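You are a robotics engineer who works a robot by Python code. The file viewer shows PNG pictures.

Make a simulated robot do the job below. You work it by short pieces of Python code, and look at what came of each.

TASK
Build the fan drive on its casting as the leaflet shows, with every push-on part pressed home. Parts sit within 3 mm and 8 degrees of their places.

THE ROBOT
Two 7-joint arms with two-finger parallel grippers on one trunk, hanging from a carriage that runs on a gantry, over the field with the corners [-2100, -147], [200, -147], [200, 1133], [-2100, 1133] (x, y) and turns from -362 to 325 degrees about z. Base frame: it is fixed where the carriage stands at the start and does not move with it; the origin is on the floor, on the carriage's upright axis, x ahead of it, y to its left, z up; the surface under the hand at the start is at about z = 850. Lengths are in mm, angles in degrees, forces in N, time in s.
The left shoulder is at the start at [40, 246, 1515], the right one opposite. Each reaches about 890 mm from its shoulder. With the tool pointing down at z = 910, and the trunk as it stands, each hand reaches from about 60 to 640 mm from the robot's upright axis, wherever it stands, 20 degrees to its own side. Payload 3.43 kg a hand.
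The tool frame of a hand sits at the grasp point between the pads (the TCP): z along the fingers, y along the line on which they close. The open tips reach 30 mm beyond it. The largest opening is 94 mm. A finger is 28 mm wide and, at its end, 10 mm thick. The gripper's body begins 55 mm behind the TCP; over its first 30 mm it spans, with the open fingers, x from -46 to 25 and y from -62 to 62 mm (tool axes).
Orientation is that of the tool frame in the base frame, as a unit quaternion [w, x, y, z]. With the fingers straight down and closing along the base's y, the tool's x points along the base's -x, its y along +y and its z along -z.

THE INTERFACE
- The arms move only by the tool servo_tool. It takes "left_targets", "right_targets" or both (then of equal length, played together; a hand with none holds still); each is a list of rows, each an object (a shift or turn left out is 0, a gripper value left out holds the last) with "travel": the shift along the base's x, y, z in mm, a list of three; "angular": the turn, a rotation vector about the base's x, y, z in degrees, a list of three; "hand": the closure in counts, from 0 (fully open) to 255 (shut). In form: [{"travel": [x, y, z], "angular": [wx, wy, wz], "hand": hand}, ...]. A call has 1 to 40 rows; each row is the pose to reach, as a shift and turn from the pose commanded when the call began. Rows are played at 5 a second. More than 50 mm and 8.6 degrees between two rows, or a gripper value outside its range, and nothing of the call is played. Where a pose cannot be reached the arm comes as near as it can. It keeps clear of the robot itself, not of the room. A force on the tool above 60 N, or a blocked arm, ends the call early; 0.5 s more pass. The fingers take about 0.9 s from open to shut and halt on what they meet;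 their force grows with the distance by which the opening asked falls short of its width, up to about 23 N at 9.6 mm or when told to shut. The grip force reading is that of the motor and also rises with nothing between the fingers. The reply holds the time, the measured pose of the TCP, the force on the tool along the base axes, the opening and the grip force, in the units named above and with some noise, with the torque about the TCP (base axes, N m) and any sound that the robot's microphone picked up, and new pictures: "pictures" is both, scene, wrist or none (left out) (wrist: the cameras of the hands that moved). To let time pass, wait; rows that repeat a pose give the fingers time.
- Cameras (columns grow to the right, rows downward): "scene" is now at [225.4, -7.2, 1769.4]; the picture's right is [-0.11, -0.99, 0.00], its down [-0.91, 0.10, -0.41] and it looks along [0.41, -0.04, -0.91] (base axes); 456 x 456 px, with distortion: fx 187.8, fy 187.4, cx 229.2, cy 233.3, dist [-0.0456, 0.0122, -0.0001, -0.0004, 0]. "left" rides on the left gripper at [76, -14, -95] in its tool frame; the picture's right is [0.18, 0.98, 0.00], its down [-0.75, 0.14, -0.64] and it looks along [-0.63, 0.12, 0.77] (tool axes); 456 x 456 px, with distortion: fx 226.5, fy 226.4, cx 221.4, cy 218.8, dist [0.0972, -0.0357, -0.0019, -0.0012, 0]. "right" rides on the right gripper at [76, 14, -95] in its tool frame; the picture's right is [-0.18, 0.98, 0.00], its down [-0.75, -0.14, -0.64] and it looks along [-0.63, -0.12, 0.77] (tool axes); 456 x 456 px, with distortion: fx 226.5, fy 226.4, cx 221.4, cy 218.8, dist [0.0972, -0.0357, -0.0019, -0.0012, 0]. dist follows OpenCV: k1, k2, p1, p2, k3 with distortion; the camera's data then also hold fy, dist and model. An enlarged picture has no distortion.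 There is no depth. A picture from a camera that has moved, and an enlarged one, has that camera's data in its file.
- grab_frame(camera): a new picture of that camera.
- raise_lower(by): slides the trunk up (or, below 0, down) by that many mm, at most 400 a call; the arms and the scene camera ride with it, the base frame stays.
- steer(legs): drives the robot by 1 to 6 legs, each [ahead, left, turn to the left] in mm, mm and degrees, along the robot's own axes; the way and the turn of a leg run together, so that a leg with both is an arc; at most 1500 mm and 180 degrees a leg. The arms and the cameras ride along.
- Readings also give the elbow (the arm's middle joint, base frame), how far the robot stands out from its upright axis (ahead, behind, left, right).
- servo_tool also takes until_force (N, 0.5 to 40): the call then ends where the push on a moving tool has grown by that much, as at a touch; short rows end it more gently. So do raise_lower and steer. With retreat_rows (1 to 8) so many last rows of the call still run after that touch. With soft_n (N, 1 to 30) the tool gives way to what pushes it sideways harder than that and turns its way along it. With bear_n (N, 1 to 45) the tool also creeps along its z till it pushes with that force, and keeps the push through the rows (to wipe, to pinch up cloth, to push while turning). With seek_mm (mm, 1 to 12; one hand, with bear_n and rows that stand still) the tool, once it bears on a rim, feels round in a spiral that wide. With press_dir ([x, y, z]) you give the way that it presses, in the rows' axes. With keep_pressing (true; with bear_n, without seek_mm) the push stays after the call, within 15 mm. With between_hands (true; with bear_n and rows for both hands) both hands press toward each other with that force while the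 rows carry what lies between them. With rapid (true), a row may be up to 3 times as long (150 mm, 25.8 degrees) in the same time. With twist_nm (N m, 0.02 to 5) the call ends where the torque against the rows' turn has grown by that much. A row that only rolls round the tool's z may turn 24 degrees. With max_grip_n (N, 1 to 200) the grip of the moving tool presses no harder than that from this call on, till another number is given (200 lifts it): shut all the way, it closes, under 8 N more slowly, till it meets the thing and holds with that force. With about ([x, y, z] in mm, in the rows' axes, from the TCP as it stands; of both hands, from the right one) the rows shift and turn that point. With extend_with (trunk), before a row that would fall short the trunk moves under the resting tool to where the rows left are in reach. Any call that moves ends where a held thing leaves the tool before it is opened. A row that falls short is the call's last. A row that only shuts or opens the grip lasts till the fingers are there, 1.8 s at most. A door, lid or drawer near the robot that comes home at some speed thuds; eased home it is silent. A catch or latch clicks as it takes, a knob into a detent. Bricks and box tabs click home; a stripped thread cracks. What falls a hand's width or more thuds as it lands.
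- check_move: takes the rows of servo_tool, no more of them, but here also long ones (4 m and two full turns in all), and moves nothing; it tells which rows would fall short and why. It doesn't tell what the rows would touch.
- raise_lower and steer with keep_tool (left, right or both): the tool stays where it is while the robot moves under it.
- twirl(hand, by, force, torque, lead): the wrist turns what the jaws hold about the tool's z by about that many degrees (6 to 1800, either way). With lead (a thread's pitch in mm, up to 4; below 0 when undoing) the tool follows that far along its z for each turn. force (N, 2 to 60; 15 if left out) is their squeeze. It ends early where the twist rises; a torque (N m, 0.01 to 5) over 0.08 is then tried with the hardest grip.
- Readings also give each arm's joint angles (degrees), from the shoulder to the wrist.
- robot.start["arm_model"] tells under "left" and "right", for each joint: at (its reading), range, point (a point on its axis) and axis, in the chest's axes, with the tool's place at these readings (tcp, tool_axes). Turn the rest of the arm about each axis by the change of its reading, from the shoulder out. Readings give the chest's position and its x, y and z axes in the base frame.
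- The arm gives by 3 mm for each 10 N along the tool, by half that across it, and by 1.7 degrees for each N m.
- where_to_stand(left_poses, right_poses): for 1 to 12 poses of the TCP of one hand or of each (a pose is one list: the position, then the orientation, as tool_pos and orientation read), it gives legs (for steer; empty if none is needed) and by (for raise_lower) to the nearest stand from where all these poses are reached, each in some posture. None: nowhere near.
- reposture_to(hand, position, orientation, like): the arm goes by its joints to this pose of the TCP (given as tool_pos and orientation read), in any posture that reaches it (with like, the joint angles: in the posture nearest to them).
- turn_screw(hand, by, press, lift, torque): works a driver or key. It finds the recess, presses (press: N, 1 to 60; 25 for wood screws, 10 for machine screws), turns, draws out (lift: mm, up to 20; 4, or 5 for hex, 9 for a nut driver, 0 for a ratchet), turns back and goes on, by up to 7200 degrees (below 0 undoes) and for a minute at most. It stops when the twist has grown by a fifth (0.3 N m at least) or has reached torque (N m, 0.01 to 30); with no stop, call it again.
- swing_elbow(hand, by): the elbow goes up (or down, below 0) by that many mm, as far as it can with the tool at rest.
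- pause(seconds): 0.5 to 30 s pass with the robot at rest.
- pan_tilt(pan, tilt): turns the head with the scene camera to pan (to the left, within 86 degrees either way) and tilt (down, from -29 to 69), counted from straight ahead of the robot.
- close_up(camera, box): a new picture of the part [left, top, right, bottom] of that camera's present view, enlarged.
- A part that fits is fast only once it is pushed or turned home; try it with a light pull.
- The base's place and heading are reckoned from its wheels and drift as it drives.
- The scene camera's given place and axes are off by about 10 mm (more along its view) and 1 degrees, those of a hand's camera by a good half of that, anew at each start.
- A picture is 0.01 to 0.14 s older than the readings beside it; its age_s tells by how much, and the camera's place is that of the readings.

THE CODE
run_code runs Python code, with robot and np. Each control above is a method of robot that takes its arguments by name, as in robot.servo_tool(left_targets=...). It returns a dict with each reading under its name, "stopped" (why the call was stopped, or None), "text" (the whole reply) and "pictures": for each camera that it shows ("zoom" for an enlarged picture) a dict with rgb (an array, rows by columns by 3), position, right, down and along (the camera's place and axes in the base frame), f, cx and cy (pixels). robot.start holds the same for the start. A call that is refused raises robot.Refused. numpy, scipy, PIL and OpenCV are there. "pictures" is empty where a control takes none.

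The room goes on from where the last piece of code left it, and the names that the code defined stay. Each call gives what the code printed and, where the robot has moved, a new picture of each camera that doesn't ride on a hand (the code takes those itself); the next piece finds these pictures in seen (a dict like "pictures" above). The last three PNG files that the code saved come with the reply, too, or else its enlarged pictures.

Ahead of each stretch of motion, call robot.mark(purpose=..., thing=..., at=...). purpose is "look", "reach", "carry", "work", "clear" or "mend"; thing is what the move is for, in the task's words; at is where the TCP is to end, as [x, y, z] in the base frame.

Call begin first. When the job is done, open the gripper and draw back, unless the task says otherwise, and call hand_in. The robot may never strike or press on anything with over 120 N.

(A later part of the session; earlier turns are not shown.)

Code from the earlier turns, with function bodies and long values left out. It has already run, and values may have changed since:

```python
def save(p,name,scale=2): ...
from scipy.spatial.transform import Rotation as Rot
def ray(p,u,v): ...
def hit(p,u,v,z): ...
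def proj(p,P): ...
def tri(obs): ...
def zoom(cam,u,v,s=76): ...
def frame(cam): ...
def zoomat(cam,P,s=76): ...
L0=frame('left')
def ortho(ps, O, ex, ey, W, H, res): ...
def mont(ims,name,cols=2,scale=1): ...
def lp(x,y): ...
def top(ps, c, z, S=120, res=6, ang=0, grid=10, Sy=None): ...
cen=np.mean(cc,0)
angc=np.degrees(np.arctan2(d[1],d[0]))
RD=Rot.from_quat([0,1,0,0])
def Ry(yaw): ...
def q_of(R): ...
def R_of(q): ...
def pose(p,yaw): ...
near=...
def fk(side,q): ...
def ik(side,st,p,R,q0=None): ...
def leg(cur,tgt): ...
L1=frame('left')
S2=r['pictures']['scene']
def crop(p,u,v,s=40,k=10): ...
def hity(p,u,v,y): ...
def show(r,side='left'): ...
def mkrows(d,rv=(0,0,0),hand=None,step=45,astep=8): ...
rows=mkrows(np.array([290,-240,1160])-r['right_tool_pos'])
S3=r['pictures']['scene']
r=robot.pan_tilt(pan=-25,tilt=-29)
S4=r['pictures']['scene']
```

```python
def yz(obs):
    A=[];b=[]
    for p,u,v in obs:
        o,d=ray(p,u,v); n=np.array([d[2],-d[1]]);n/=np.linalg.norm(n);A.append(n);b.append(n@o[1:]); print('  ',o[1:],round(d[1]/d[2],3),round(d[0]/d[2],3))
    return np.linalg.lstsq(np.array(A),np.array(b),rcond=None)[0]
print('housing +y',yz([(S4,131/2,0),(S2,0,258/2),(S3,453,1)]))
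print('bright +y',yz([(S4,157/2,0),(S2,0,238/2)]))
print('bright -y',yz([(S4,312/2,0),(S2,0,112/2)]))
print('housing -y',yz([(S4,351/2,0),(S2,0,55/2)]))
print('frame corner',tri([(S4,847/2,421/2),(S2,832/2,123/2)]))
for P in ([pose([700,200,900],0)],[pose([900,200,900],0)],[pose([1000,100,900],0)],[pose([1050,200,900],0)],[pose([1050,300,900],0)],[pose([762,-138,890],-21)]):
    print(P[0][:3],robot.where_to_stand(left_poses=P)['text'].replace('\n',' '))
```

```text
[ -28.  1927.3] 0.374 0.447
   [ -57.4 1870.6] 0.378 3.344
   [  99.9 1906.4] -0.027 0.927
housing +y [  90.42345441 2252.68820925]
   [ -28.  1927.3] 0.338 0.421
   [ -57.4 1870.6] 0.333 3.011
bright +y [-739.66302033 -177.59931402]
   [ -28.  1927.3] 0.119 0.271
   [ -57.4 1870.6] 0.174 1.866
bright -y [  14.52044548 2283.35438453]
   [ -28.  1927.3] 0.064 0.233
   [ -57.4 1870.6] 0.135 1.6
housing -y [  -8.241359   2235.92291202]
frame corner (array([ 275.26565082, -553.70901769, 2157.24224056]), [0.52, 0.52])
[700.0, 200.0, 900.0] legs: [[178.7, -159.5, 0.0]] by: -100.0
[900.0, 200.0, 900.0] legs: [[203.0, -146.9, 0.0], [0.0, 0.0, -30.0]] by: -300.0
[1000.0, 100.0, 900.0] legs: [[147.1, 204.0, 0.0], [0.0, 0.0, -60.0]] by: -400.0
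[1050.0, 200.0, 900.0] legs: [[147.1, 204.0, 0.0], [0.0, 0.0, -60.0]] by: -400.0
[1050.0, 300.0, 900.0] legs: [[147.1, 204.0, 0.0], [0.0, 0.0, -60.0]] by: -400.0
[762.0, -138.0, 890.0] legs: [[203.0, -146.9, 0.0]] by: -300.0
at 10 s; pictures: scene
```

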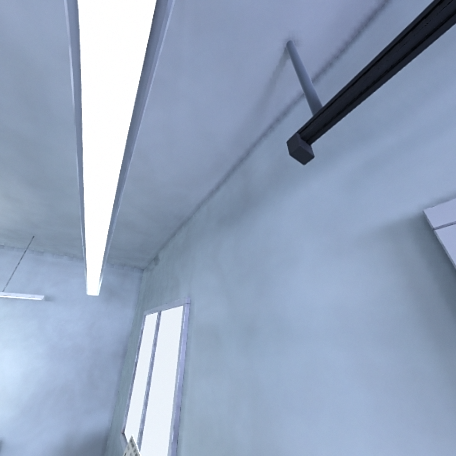

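```python
for st in [(198,-140,-15,1430),(198,-140,-25,1470),(198,-140,-32,1514)]:
    print(st)
    for P in near+[pose([296,45,885],-110),pose([296,45,885],-200),pose([762,-138,890],69)]:
        q,e,el=ik('left',st,P[:3],R_of(P[3:]),np.array([-10,10,0,100,0,-70,0.])); print('  ',P[:3],q.round(),round(e,1),el.round())
st=(23,42,-9.05,1514)
Rb=Rot.from_euler('z',st[2],degrees=True)
for pl in ([230,-170,-400],[250,-170,-380]):
    p=Rb.apply(pl)+[23,42,1514]
    q,e,el=ik('right',st,p,Ry(-9),np.array([-20,5,0,130,17,-100,0.])); print(p.round(),q.round(),e,el.round())
qr0=np.array(r['right_joint angles'])
for s in np.linspace(0,1,9):
    a,b,pts=fk('right',qr0+(q-qr0)*s); print((Rb.apply(a)+[23,42,1514]).round(),(Rb.apply(pts[3])+[23,42,1514]).round(),Rb.apply(b[:,2]).round(2))
```

```text
(198, -140, -15, 1430)
   [299.0, -45.0, 880.0] [-13.  43. -69. 124.  -9. -79.  47.] 0.0 [ 307.  303. 1167.]
   [607.0, -51.0, 882.0] [ -9.   1.  -9. 102.  -2. -92.  26.] 0.0 [ 277.   98. 1091.]
   [798.0, 63.0, 881.0] [ 18.   4.  12.  68.   0. -87.  17.] 0.0 [ 439.   81. 1119.]
   [296.0, 45.0, 885.0] [-62.  17. -21. 129.  26. -64.  86.] 0.0 [  57.  243. 1250.]
   [512.0, 83.0, 890.0] [-30.  -6.  10. 119.   5. -88.  24.] 0.0 [ 152.   94. 1124.]
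   [762.0, -138.0, 890.0] [ 21.  -4. -10.  66.  -1. -88.   6.] 0.0 [ 439.   20. 1127.]
   [762.0, -138.0, 890.0] [ 21.  -4. -10.  66.  -1. -88. -84.] 0.0 [ 439.   20. 1127.]
   [762.0, -138.0, 980.0] [  21.   -4.  -10.   80.   -2. -102.    6.] 0.0 [ 438.   19. 1127.]
   [296.0, 45.0, 885.0] [-62.  17. -21. 129.  26. -64. -94.] 0.0 [  57.  244. 1250.]
   [296.0, 45.0, 885.0] [-63.  14. -20. 129.  26. -63. 172.] 0.0 [  46.  227. 1252.]
   [762.0, -138.0, 890.0] [ 21.  -4. -10.  66.  -1. -88.  96.] 0.0 [ 439.   20. 1127.]
(198, -140, -25, 1470)
   [299.0, -45.0, 880.0] [-54.   2. -30. 116.  44. -57. -45.] 0.0 [ 101.  173. 1250.]
   [607.0, -51.0, 882.0] [-16.  -0.   1. 101.  -0. -85.  25.] 0.0 [ 280.   92. 1136.]
   [798.0, 63.0, 881.0] [ 12.   5.  24.  70.  -1. -83.  15.] 0.0 [ 443.   66. 1146.]
   [296.0, 45.0, 885.0] [-65.  12. -16. 121.  17. -55.  98.] 0.0 [ 100.  243. 1303.]
   [512.0, 83.0, 890.0] [-32. -18.  25. 115.   1. -79.  19.] 0.0 [ 165.   49. 1178.]
   [762.0, -138.0, 890.0] [ 14.  -0.  -1.  69.  -1. -84.   6.] 0.0 [ 442.   17. 1150.]
   [762.0, -138.0, 890.0] [ 14.  -0.  -1.  69.  -1. -84. -84.] 0.0 [ 442.   17. 1150.]
   [762.0, -138.0, 980.0] [ 13.  -0.  -1.  85.   0. -99.   4.] 0.0 [ 436.   19. 1148.]
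   [296.0, 45.0, 885.0] [-65.  12. -16. 121.  17. -55. -82.] 0.0 [ 100.  243. 1303.]
   [296.0, 45.0, 885.0] [ -65.   12.  -16.  121.   17.  -55. -172.] 0.0 [ 100.  243. 1303.]
   [762.0, -138.0, 890.0] [ 14.  -0.  -1.  69.  -1. -84.  96.] 0.0 [ 442.   17. 1150.]
(198, -140, -32, 1514)
   [299.0, -45.0, 880.0] [-52.   7. -29. 108.  32. -54. -22.] 0.0 [ 166.  202. 1284.]
   [607.0, -51.0, 882.0] [-19.  -3.   9.  96.  -3. -77.  26.] 0.0 [ 289.   82. 1184.]
   [798.0, 63.0, 881.0] [  8.   7.  33.  66.  -5. -76.  17.] 0.0 [ 455.   57. 1187.]
   [296.0, 45.0, 885.0] [-63.  10. -15. 112.  13. -47. 108.] 0.0 [ 148.  244. 1337.]
   [512.0, 83.0, 890.0] [-33. -17.  34. 108. -18. -71.  38.] 0.0 [ 184.   61. 1225.]
   [762.0, -138.0, 890.0] [ 11.   2.   7.  67.  -2. -78.   6.] 0.0 [ 449.   10. 1187.]
   [762.0, -138.0, 890.0] [ 11.   2.   7.  67.  -2. -78. -84.] 0.0 [ 449.   10. 1187.]
   [762.0, -138.0, 980.0] [  8.   1.   7.  85.   2. -93.   3.] 0.0 [ 433.   15. 1183.]
   [296.0, 45.0, 885.0] [-63.  10. -15. 112.  13. -47. -72.] 0.0 [ 148.  244. 1337.]
   [296.0, 45.0, 885.0] [ -63.   10.  -15.  112.   13.  -47. -162.] 0.0 [ 148.  244. 1337.]
   [762.0, -138.0, 890.0] [ 11.   2.   7.  67.  -2. -78.  96.] 0.0 [ 449.   10. 1187.]
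[ 223. -162. 1114.] [ -28.   13.  -21.  141.    3. -111.   21.] 0.00011208955901093128 [-114. -251. 1206.]
[ 243. -165. 1134.] [ -24.    8.  -18.  141.   -0. -115.   20.] 2.439174516749374 [ -93. -230. 1195.]
[ 505. -382. 1190.] [ 237. -472. 1490.] [ 0.  0. -1.]
[ 526. -276. 1132.] [ 246. -451. 1430.] [ 0.18  0.06 -0.98]
[ 525. -167. 1106.] [ 239. -426. 1368.] [ 0.35  0.17 -0.92]
[ 511.  -82. 1111.] [ 214. -399. 1307.] [ 0.49  0.26 -0.83]
[ 490.  -39. 1133.] [ 173. -368. 1254.] [ 0.6   0.26 -0.76]
[ 462.  -42. 1151.] [ 118. -335. 1213.] [ 0.64  0.17 -0.75]
[ 417.  -79. 1152.] [  52. -301. 1188.] [ 0.55  0.04 -0.83]
[ 343. -127. 1141.] [ -20. -265. 1182.] [ 0.33 -0.03 -0.94]
[ 243. -165. 1133.] [ -93. -230. 1195.] [ 0.01  0.   -1.  ]
at 10 s; pictures: none, as the robot has not moved
```

```python
p=Rb.apply([240,-170,-392])+[23,42,1514]
q,e,el=ik('right',st,p,Ry(0),np.array([-20,5,0,130,17,-100,0.])); print(p,q.round(),e)
robot.pan_tilt(pan=20,tilt=66)
robot.mark(purpose='clear',thing='idle right arm, away from the wall and leaflet',at=p.round().tolist())
r=robot.reposture_to(hand='right',position=p.tolist(),orientation=q_of(Ry(0)),like=q.tolist()); show(r,'right'); print(r['stands out'])
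```

```text
[ 233.2719725 -163.6348647 1122.       ] [ -26.   12.  -20.  141.    3. -113.   11.] 0.00010828495370373085
Traceback (most recent call last):
  File "code18", line 6, in <module>
    r=robot.reposture_to(hand='right',position=p.tolist(),orientation=q_of(Ry(0)),like=q.tolist()); show(r,'right'); print(r['stands out'])
Refused: it found no way there; nothing moved
at 12 s; pictures: scene
```

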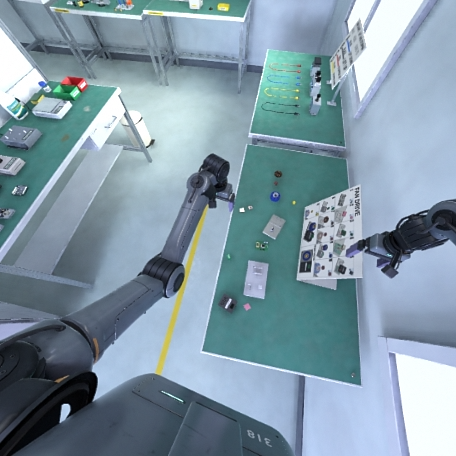

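```python
p0=np.array([504.4,-382.9,1190.9])
for tgt in ([460,-170,1110],[400,-170,1110],[340,-170,1110],[300,-180,1110]):
    q,e,el=ik('right',st,np.array(tgt,float),Ry(0),np.array([0,10,-10,110,10,-100,0.]))
    dev=[]
    u=(np.array(tgt)-p0);u/=np.linalg.norm(u)
    zs=[]
    for s in np.linspace(0,1,11):
        a=Rb.apply(fk('right',qr0+(q-qr0)*s)[0])+[23,42,1514]; dev.append(np.linalg.norm(np.cross(a-p0,u))); zs.append(a.round()[1:].tolist())
    print(tgt,q.round(),round(e,1),el.round(),round(max(dev)),zs[:5])
```

```text
[460, -170, 1110] [  11.   -0.  -17.  102.    8. -113.    0.] 0.0 [ 119. -213. 1187.] 222 [[-382.0, 1190.0], [-313.0, 1171.0], [-241.0, 1167.0], [-177.0, 1176.0], [-132.0, 1193.0]]
[400, -170, 1110] [   1.    1.  -16.  114.    2. -115.    5.] 0.0 [  61. -209. 1176.] 234 [[-382.0, 1190.0], [-307.0, 1163.0], [-229.0, 1152.0], [-159.0, 1156.0], [-109.0, 1170.0]]
[340, -170, 1110] [  -9.    2.  -16.  124.    0. -115.    7.] 0.6 [ 1.000e+00 -2.100e+02  1.174e+03] 246 [[-382.0, 1190.0], [-303.0, 1155.0], [-219.0, 1137.0], [-144.0, 1136.0], [-90.0, 1148.0]]
[300, -180, 1110] [ -14.    9.  -18.  130.    9. -114.    3.] 0.0 [ -36. -241. 1181.] 250 [[-382.0, 1190.0], [-304.0, 1149.0], [-221.0, 1127.0], [-148.0, 1124.0], [-96.0, 1134.0]]
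at 12 s; pictures: none, as the robot has not moved
```

```python
pT=Rb.apply([245,-180,-395])+[23,42,1514]
qT,e,el=ik('right',st,pT,Ry(0),np.array([-20,10,0,130,17,-100,0.])); print(pT,qT.round(),e)
qm=qr0+(qT-qr0)*np.array([.5,.5,.5,.6,.6,.5,.5]); a,b,_=fk('right',qm); pm=Rb.apply(a)+[23,42,1514]; Rm=Rb*Rot.from_matrix(b); print(pm,qm)
for s in np.linspace(0,1,6): print((Rb.apply(fk('right',qr0+(qm-qr0)*s)[0])+[23,42,1514]).round())
r=robot.reposture_to(hand='right',position=pm.tolist(),orientation=q_of(Rm),like=qm.tolist()); show(r,'right')
r=robot.reposture_to(hand='right',position=pT.tolist(),orientation=q_of(Ry(0)),like=qT.tolist()); show(r,'right'); print(r['stands out'])
```

```text
[ 236.63676649 -174.29686083 1119.        ] [ -25.   13.  -19.  140.    7. -113.    8.] 8.889998281284782e-05
[ 497.19324386  -27.58671515 1179.38612989] [ 29.81650217  29.85294561 -55.67185338 116.26003151 -29.47024442
 -57.47037779  65.25530106]
[ 505. -382. 1190.]
[ 528. -289. 1143.]
[ 534. -192. 1120.]
[ 528. -107. 1125.]
[ 514.  -50. 1149.]
[ 497.  -28. 1179.]
t 15.0 pos [497.1, -27.7, 1179.4] rpy [ -1.43 -49.39  26.87] F [1.3, -0.1, -0.3] T [-0.04, 0.0, 0.0] w 94.2 g 0.2 q [28.2, 28.9, -53.8, 116.0, -30.0, -57.6, 63.6] elb [159.7, -371.4, 1252.6] chest [23.0, 41.9, 1514.1] []
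Traceback (most recent call last):
  File "code20", line 7, in <module>
    r=robot.reposture_to(hand='right',position=pT.tolist(),orientation=q_of(Ry(0)),like=qT.tolist()); show(r,'right'); print(r['stands out'])
Refused: it found no way there; nothing moved
at 15 s; pictures: scene
```

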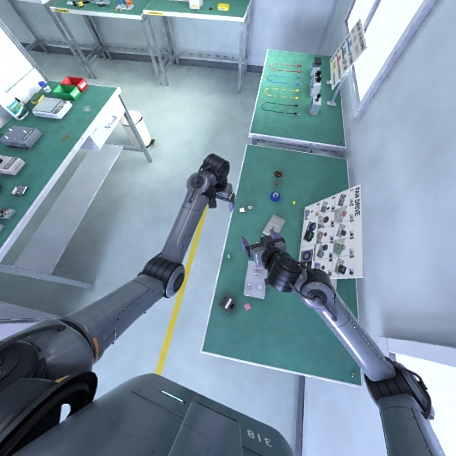

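```python
pr=np.array(r['right_tool_pos']); Rr=R_of(r['right_orientation'])
for pl,tilt in (([245,-180,-395],0),([245,-200,-440],0),([260,-200,-480],0),([310,-190,-410],25),([330,-170,-390],35)):
    pT=Rb.apply(pl)+[23,42,1514]; RT=Rot.from_euler('y',-tilt,degrees=True)*Ry(0)
    q,e,el=ik('right',st,pT,RT,np.array([-20,10,0,130,17,-100,0.]))
    print(pl,tilt,q.round(),robot.check_move(right_targets=mkrows(pT-pr,(RT*Rr.inv()).as_rotvec(degrees=True)))['text'])
```

```text
[245, -180, -395] 0 [ -25.   13.  -19.  140.    7. -113.    8.] right hand would fall short: row 7 (row 7: joint 5, 7 at its end (1 is at the shoulder); short by 21.0 mm and 4.0 degrees; the last pose is in reach with the trunk moved by 50.0 mm; with extend_with the robot looks for a place from which the rows are in reach)
[245, -200, -440] 0 [ -29.   12.  -16.  135.   10. -104.    0.] every row is in reach
[260, -200, -480] 0 [-27.  10. -15. 127.  12. -98.  -2.] every row is in reach
[310, -190, -410] 25 [-31.  15. -17. 138.  12. -80.   2.] every row is in reach
[330, -170, -390] 35 [-30.   6. -26. 139.  47. -68. -36.] every row is in reach
at 15 s; pictures: scene
```

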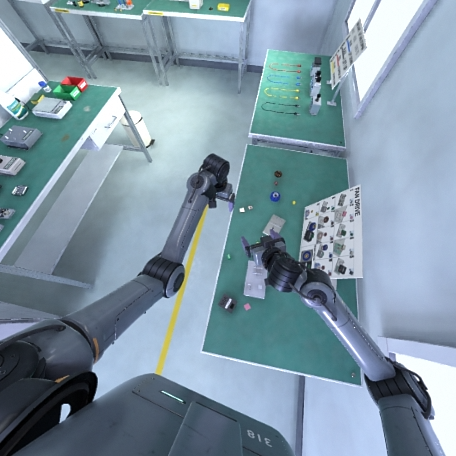

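```python
for pl in ([235,-195,-450],[240,-200,-480],[220,-230,-480]):
    pT=Rb.apply(pl)+[23,42,1514]
    qT,e,el=ik('right',st,pT,Ry(0),np.array([-25,6,0,130,10,-100,0.])); print(pT,qT.round(),el)
    try:
        robot.mark(purpose='clear',thing='idle right arm, away from the wall and leaflet',at=pT.round().tolist())
        r=robot.reposture_to(hand='right',position=pT.tolist(),orientation=q_of(Ry(0)),like=qT.tolist()); show(r,'right'); print(r['stands out']); break
    except robot.Refused as ex_: print(ex_)
```

```text
[ 224.4018071  -187.53716931 1064.        ] [ -32.    9.  -14.  135.    3. -101.    5.] [-133.19648822 -231.26424216 1213.06230427]
t 17.8 pos [224.2, -187.7, 1064.2] rpy [ 0.23 -0.23  0.23] F [0.0, -0.4, 0.0] T [0.01, 0.0, 0.02] w 94.2 g 0.0 q [-32.0, 9.6, -13.8, 134.4, 3.3, -101.0, 4.3] elb [-135.3, -231.9, 1213.5] chest [23.0, 41.9, 1514.6] []
[655.0, 185.0, 307.0, 358.0]
at 18 s; pictures: scene
```

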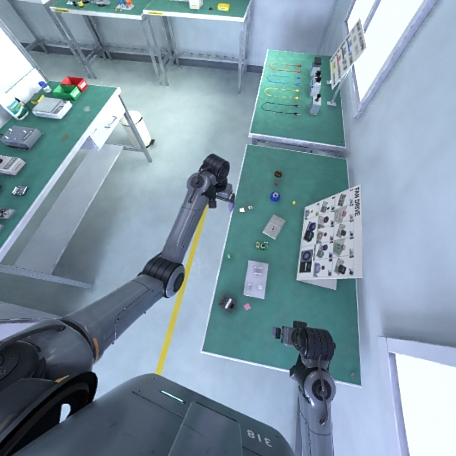

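```python
cur=np.array(r['robot x, y, heading']); print(cur)
l1=leg(cur,[10,-144,cur[2]]); l2=leg(np.array([10,-144,cur[2]]),[197,-144,-27])
robot.mark(purpose='reach',thing='thermal pad',at=[299,-45,882])
r=robot.steer(legs=[l1,l2]); show(r); show(r,'right'); print(r['robot x, y, heading'])
save(frame('left'),'a.png')
```

```text
[23.4 43.8 -9. ]
t 20.8 pos [828.1, -237.9, 1125.1] rpy [  0.     0.   -27.18] F [0.4, 0.2, -0.6] T [-0.02, -0.01, 0.03] w 94.0 g 0.1 q [33.7, -3.8, 2.4, 71.3, -17.0, -105.5, 16.5] elb [521.4, -60.1, 1253.9] chest [193.5, -143.4, 1514.6] []
t 20.8 pos [312.9, -424.2, 1063.8] rpy [  0.04  -0.23 -17.95] F [0.0, -0.1, -0.2] T [0.01, 0.02, 0.01] w 94.2 g 0.0 q [-31.9, 9.6, -13.8, 134.4, 3.2, -101.0, 4.3] elb [-39.8, -352.4, 1214.6] chest [193.5, -143.4, 1514.6] []
[195.4, -143.8, -27.2]
at 21 s; pictures: scene, a.png
```

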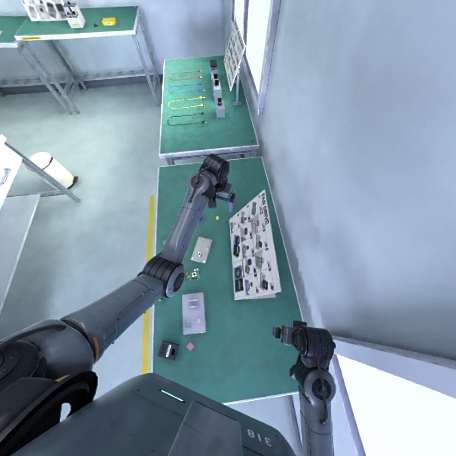

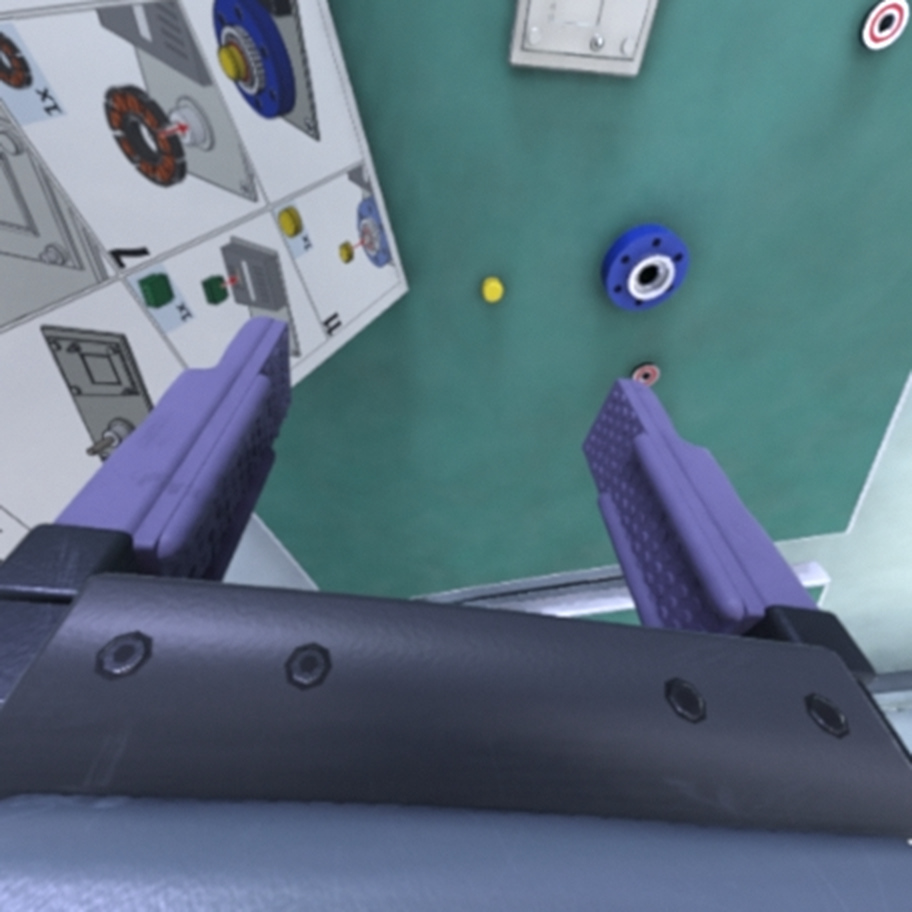

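```python
CMD={'p':np.array(r['left_tool_pos'],float),'R':R_of(r['left_orientation'])}
LAST=r
f=frame('left')
def camR(p): return np.array([p['right'],p['down'],p['along']],float).T
MR=CMD['R'].as_matrix().T@camR(f); Mt=CMD['R'].inv().apply(f['position']-CMD['p']); print(MR.round(4),Mt)
for i in range(4): g=frame('left'); print(g['position'],g['along'])
def path_rows(wps,hand=None,step=42,astep=7.5,rad=25):
    # wps: list of (pos, yaw or Rot or None); corners rounded
    P=[CMD['p']]; Rs=[CMD['R']]
    for w in wps:
        P.append(np.array(w[0],float)); o=w[1]
        Rs.append(Rs[-1] if o is None else (o if isinstance(o,Rot) else Ry(o)))
    rv=[np.zeros(3)]
    for a,b in zip(Rs[:-1],Rs[1:]):
        guess=rv[-1]+(b*a.inv()).as_rotvec(degrees=True); v=(b*Rs[0].inv()).as_rotvec(degrees=True); n=np.linalg.norm(v)
        if n>1e-6 and np.linalg.norm(v*(1-360/n)-guess)<np.linalg.norm(v-guess): v=v*(1-360/n)
        rv.append(v)
    X=np.hstack([np.array(P)-P[0],np.array(rv)]); pts=[X[0]]
    for i in range(1,len(X)-1):
        la=np.linalg.norm((X[i]-X[i-1])[:3]); lb=np.linalg.norm((X[i+1]-X[i])[:3])
        a=X[i]+(X[i-1]-X[i])*min(.45,rad/max(la,1e-6)); b=X[i]+(X[i+1]-X[i])*min(.45,rad/max(lb,1e-6))
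        for t in np.linspace(0,1,9): pts.append((1-t)**2*a+2*t*(1-t)*X[i]+t*t*b)
    pts.append(X[-1]); pts=np.array(pts); dd=np.diff(pts,axis=0)
    c=np.r_[0,np.cumsum(np.maximum(np.maximum(np.linalg.norm(dd[:,:3],axis=1)/step,np.linalg.norm(dd[:,3:],axis=1)/astep),1e-9))]
    T=c[-1]
    if T<=1: ss=[T]
    else:
        n=int(np.ceil(T+1)); w=np.ones(n); w[0]=w[-1]=.5; ss=np.cumsum(w)/w.sum()*T
    rows=[]
    for s in ss:
        x=np.array([np.interp(s,c,pts[:,k]) for k in range(6)]); row=dict(travel=x[:3].tolist(),angular=x[3:].tolist())
        if hand is not None: row['hand']=int(hand)
        rows.append(row)
    return rows,P[-1],Rs[-1]
def go(wps,hand=None,step=42,astep=7.5,rad=25,hold=0,quiet=False,**kw):
    global LAST
    rows,p,R=path_rows(wps,hand,step,astep,rad); rows+= [dict(rows[-1]) for _ in range(hold)]
    r=robot.servo_tool(left_targets=rows,**kw); LAST=r
    if r['stopped'] or 'out of reach' in r['text'] or 'bear_n' in kw or 'soft_n' in kw:
        CMD['p']=np.array(r['left_tool_pos'],float); CMD['R']=R_of(r['left_orientation'])
    else: CMD['p']=p; CMD['R']=R
    if not quiet: show(r); print('   cmd',CMD['p'].round(2),'stopped',r['stopped'])
    return r
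def chk(wps): print(robot.check_move(left_targets=path_rows(wps)[0])['text'])
def cnt(w): return int(round(255*(1-w/94)))
V={}
V['A']=dict(full=f,cast=zoom('left',291,38,76),rotor=zoom('left',323,134,60),cap=zoom('left',246,145,40),b1=zoom('left',320,200,60),b2=zoom('left',440,15,40),fl=zoom('left',128,185,76))
mont([V['A'][k] for k in ('cast','rotor','cap','b1','b2','fl')],'a.png',3)
S5=frame('scene')
Z5={n:zoomat('scene',P,36) for n,P in dict(cast=[732,-126,856],pcb=[607,-74,852],pad=[299,-45,852],cover=[296,45,870],plug=[512,83,865],can=[798,63,857]).items()}
mont(list(Z5.values()),'b.png',3)
save(frame('right'),'c.png',1)
```

```text
[[ 0.1835 -0.7531 -0.6319]
 [ 0.9831  0.1406  0.1179]
 [ 0.     -0.6428  0.7661]] [ 76.91823734 -13.08414174 -93.1       ]
[ 753.7 -214.4 1218.2] [ 0.616  -0.1838 -0.7661]
[ 753.7 -214.4 1218.2] [ 0.616  -0.1838 -0.7661]
[ 753.7 -214.4 1218.2] [ 0.616  -0.1838 -0.7661]
[ 753.7 -214.4 1218.2] [ 0.616  -0.1838 -0.7661]
at 21 s; pictures: a.png, b.png, c.png
```

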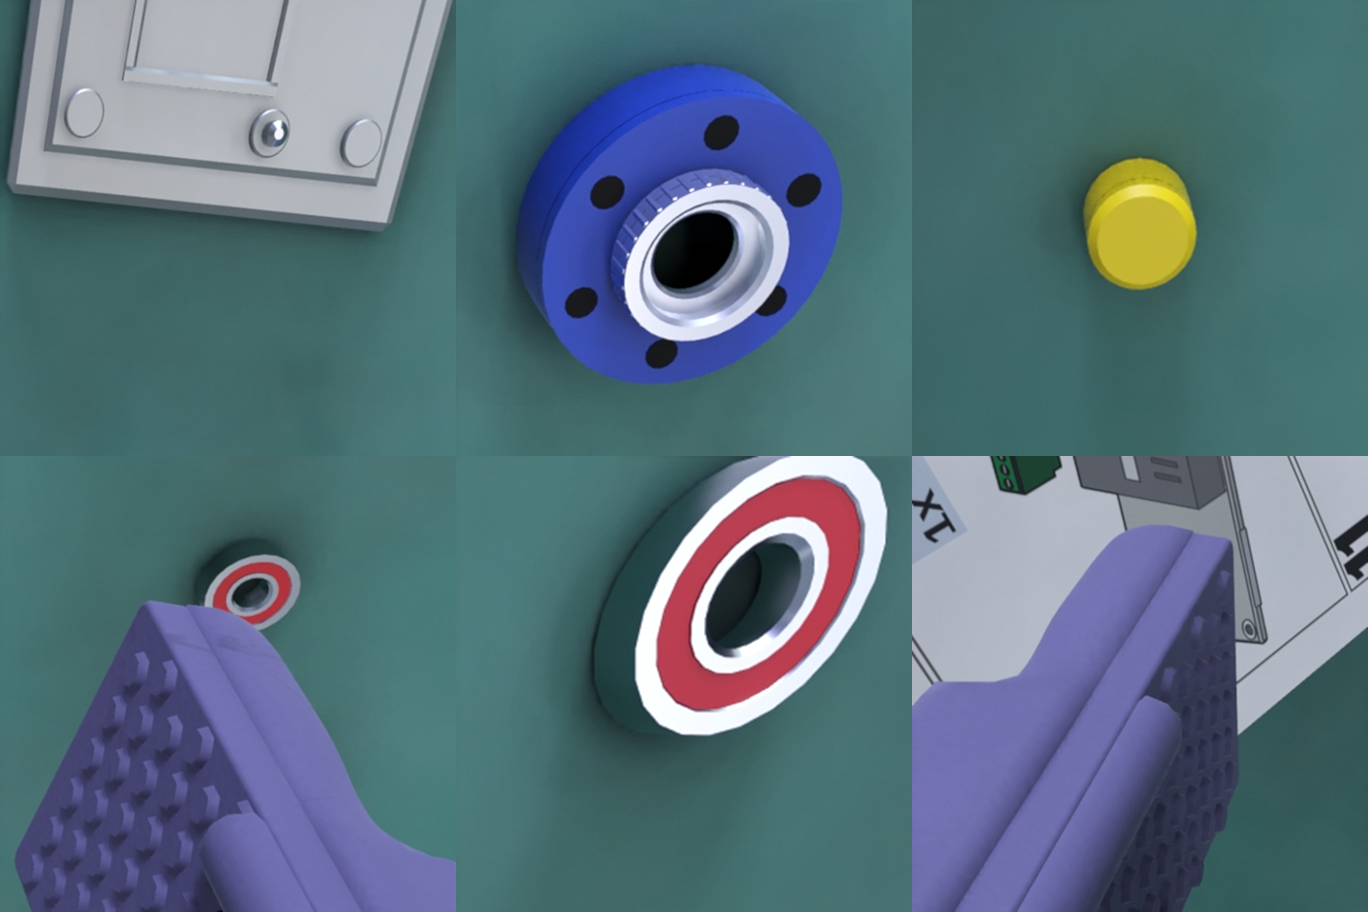

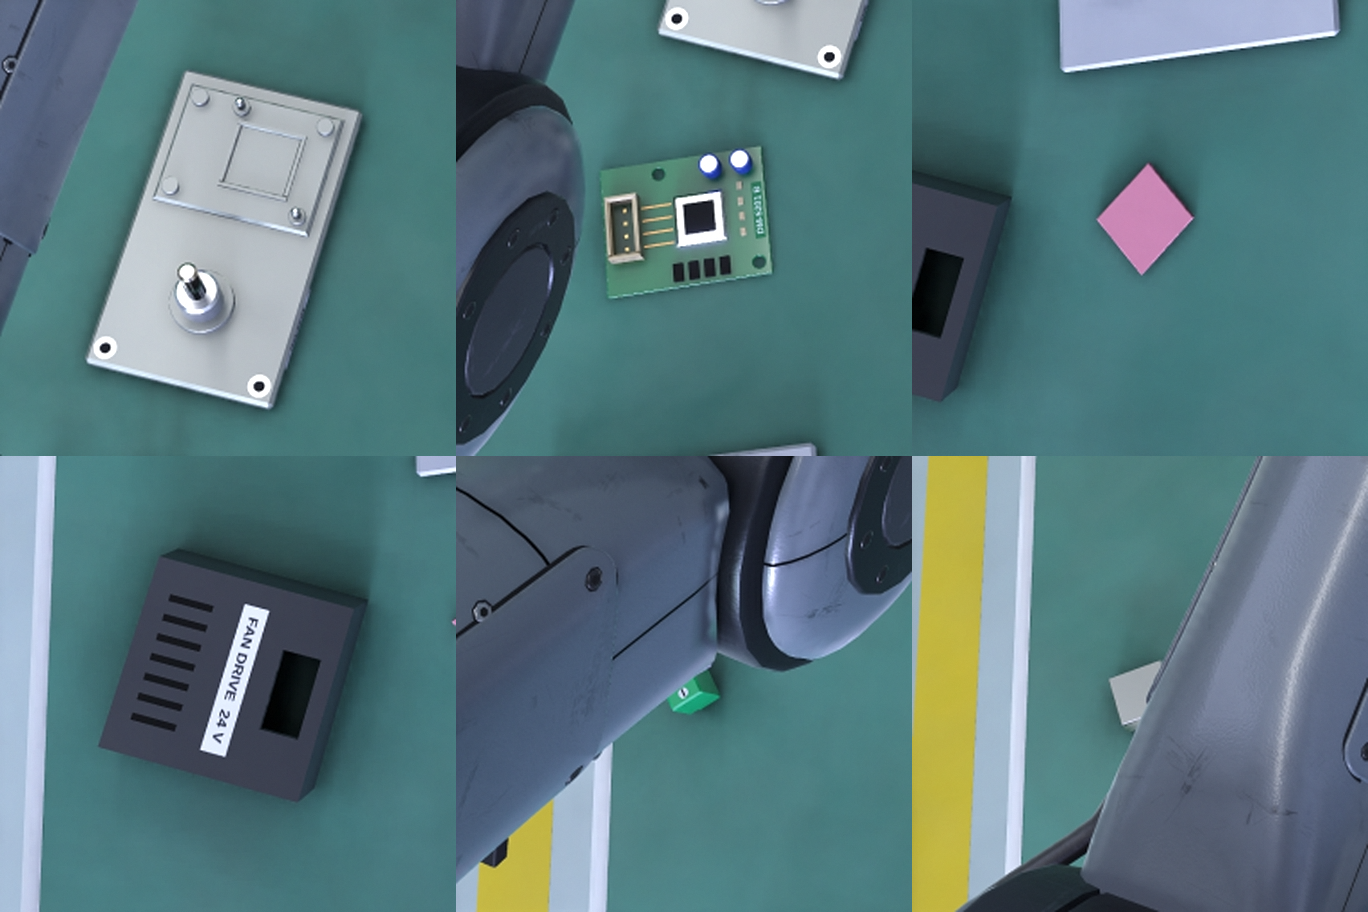

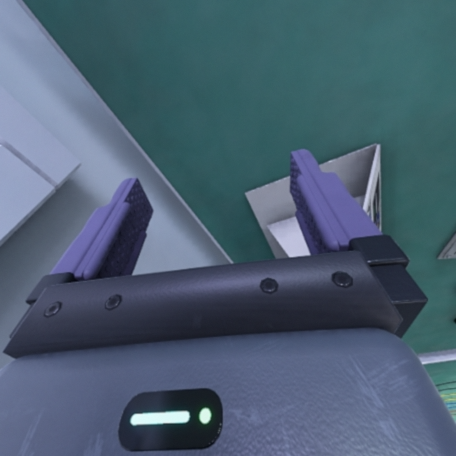

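```python
print(RD.inv().apply(L0['position']-np.array(robot.start['left_tool_pos'])), Ry(-9).inv().apply(L1['position']-[655.1,150.7,1124.3]))
chk([([715,-135,985],-21),([555,-90,965],-35),([299,-45,925],-51),([299,-45,881],-51)])
robot.mark(purpose='reach',thing='thermal pad',at=[299,-45,881])
r=go([([715,-135,985],-21)])
f=frame('left'); print(R_of(r['left_orientation']).inv().apply(f['position']-r['left_tool_pos']))
def cp(u,v,z): 
    a=np.radians(angc); return np.array([cen[0]+u*np.cos(a)-v*np.sin(a),cen[1]+u*np.sin(a)+v*np.cos(a),z])
V['B']=dict(full=f,bay=zoomat('left',cp(32,0,858),110),shaft=zoomat('left',cp(-32,0,872),76),h1=zoomat('left',cp(-59,32,856),50),h2=zoomat('left',cp(-59,-32,856),50),
  rotor=zoomat('left',[921,-111,870],60),cap=zoomat('left',[905,-223,857],40),r=r)
save(f,'a.png'); mont([V['B'][k] for k in ('bay','shaft','h1','h2','rotor','cap')],'b.png',3)
```

```text
[ 75.9 -15.3 -94.7] [ 76.69062659 -13.76654617 -95.2       ]
every row is in reach
t 22.4 pos [716.0, -135.0, 984.6] rpy [  0.06  -0.34 -21.32] F [0.1, 0.4, -0.8] T [0.0, -0.02, -0.01] w 94.0 g 0.1 q [4.7, -0.8, 4.1, 89.3, -16.9, -93.8, 18.7] elb [394.9, 28.8, 1179.4] chest [194.7, -143.1, 1515.7] ["left joints allow a turn about the tool's z of: [240.0, -230.0]"]
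   cmd [ 715. -135.  985.] stopped None
[ 76.38965211 -14.24901896 -94.66782193]
at 22 s; pictures: scene, a.png, b.png
```

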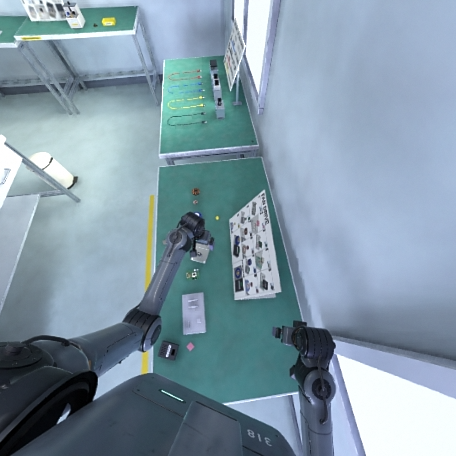

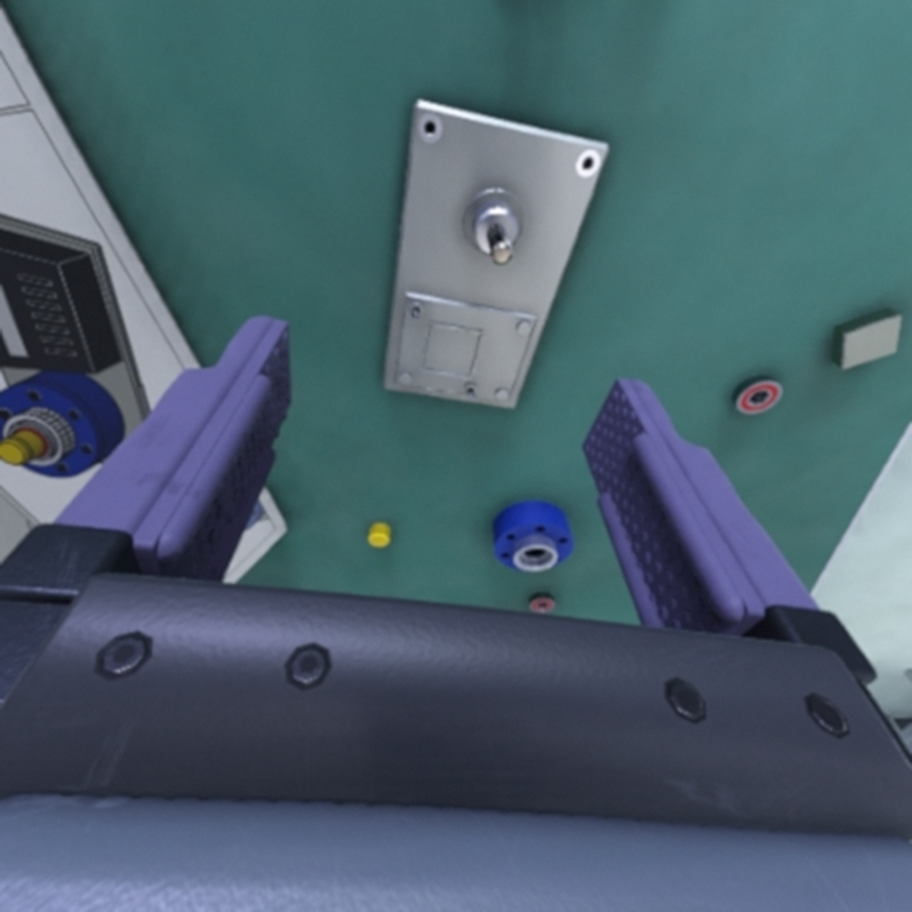

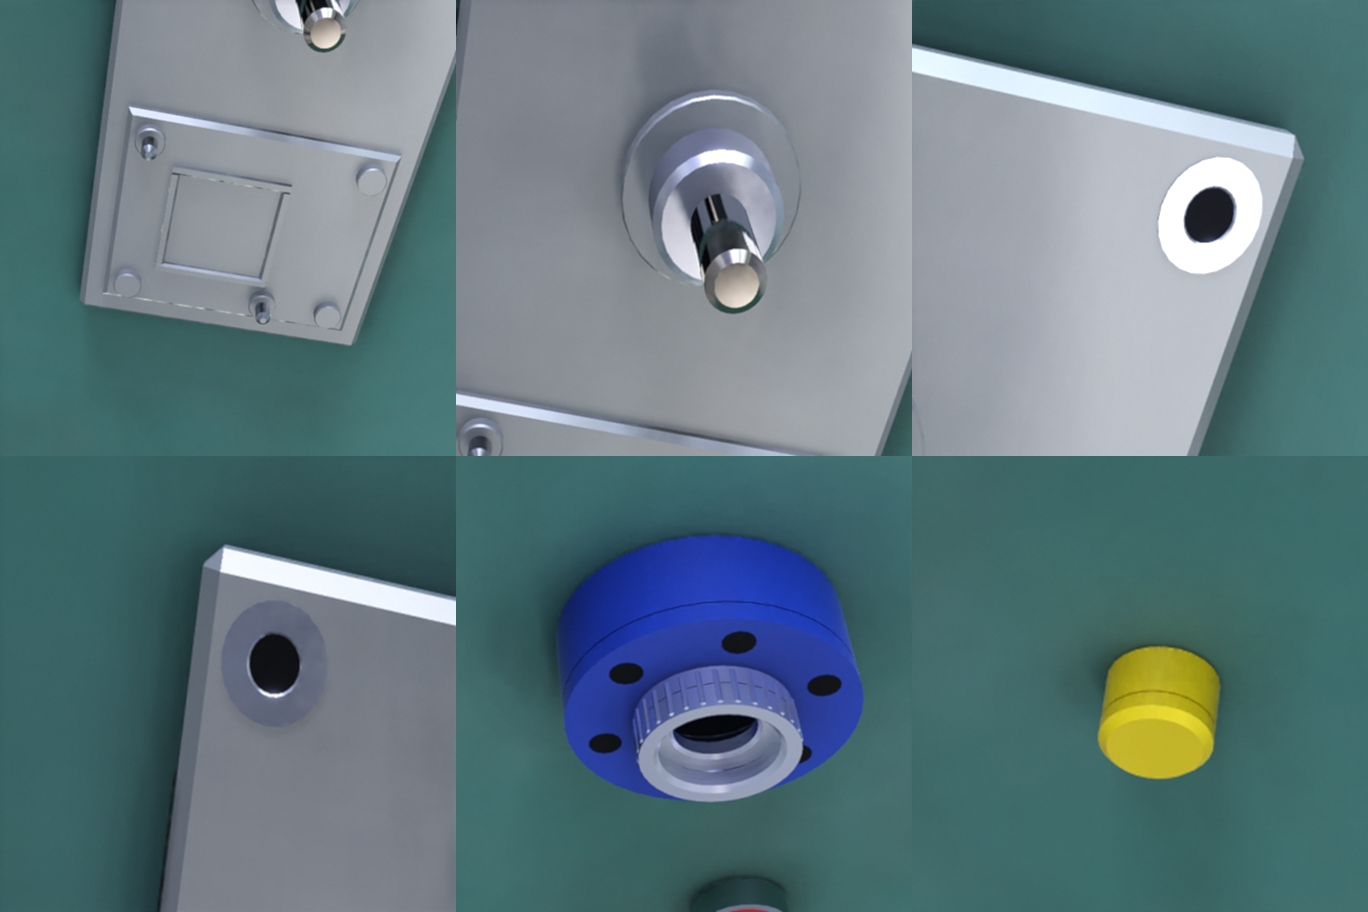

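```python
V['B'].update(bay1=zoomat('left',cp(32,-14,858),66),bay2=zoomat('left',cp(32,16,858),66),b2=zoom('left',379,198,40),can=zoom('left',430,170,50),fl=zoom('left',135,185,66),fr=zoom('left',310,210,66))
r=go([([560,-90,960],-35)])
f=frame('left'); print(R_of(r['left_orientation']).inv().apply(f['position']-r['left_tool_pos']))
V['C']=dict(full=f,bay=zoomat('left',cp(32,0,858),70),shaft=zoomat('left',cp(-32,0,875),60),h1=zoomat('left',cp(-59,32,856),40),h2=zoomat('left',cp(-59,-32,856),40),
  pcb=zoomat('left',[607,-74,854],130),pcb1=zoomat('left',[607,-57,854],84),pcb2=zoomat('left',[607,-88,854],84),r=r)
save(f,'a.png',1); mont([V['C'][k] for k in ('bay','shaft','h1','h2','pcb1','pcb2')],'b.png',3)
mont([V['B'][k] for k in ('bay1','bay2','b2','can','fl','fr')],'c.png',3)
```

```text
t 23.8 pos [560.3, -90.4, 959.6] rpy [ 3.000e-02 -1.100e-01 -3.528e+01] F [1.1, -0.9, 0.5] T [0.02, -0.01, 0.01] w 94.0 g 0.0 q [-21.2, 0.8, -0.6, 110.0, -22.2, -88.6, 15.1] elb [260.3, 104.4, 1190.7] chest [194.5, -143.1, 1515.6] ["left joints allow a turn about the tool's z of: [230.0, -240.0]"]
   cmd [560. -90. 960.] stopped None
[ 77.6734341  -13.00152207 -94.55611063]
at 24 s; pictures: scene, a.png, b.png, c.png
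```

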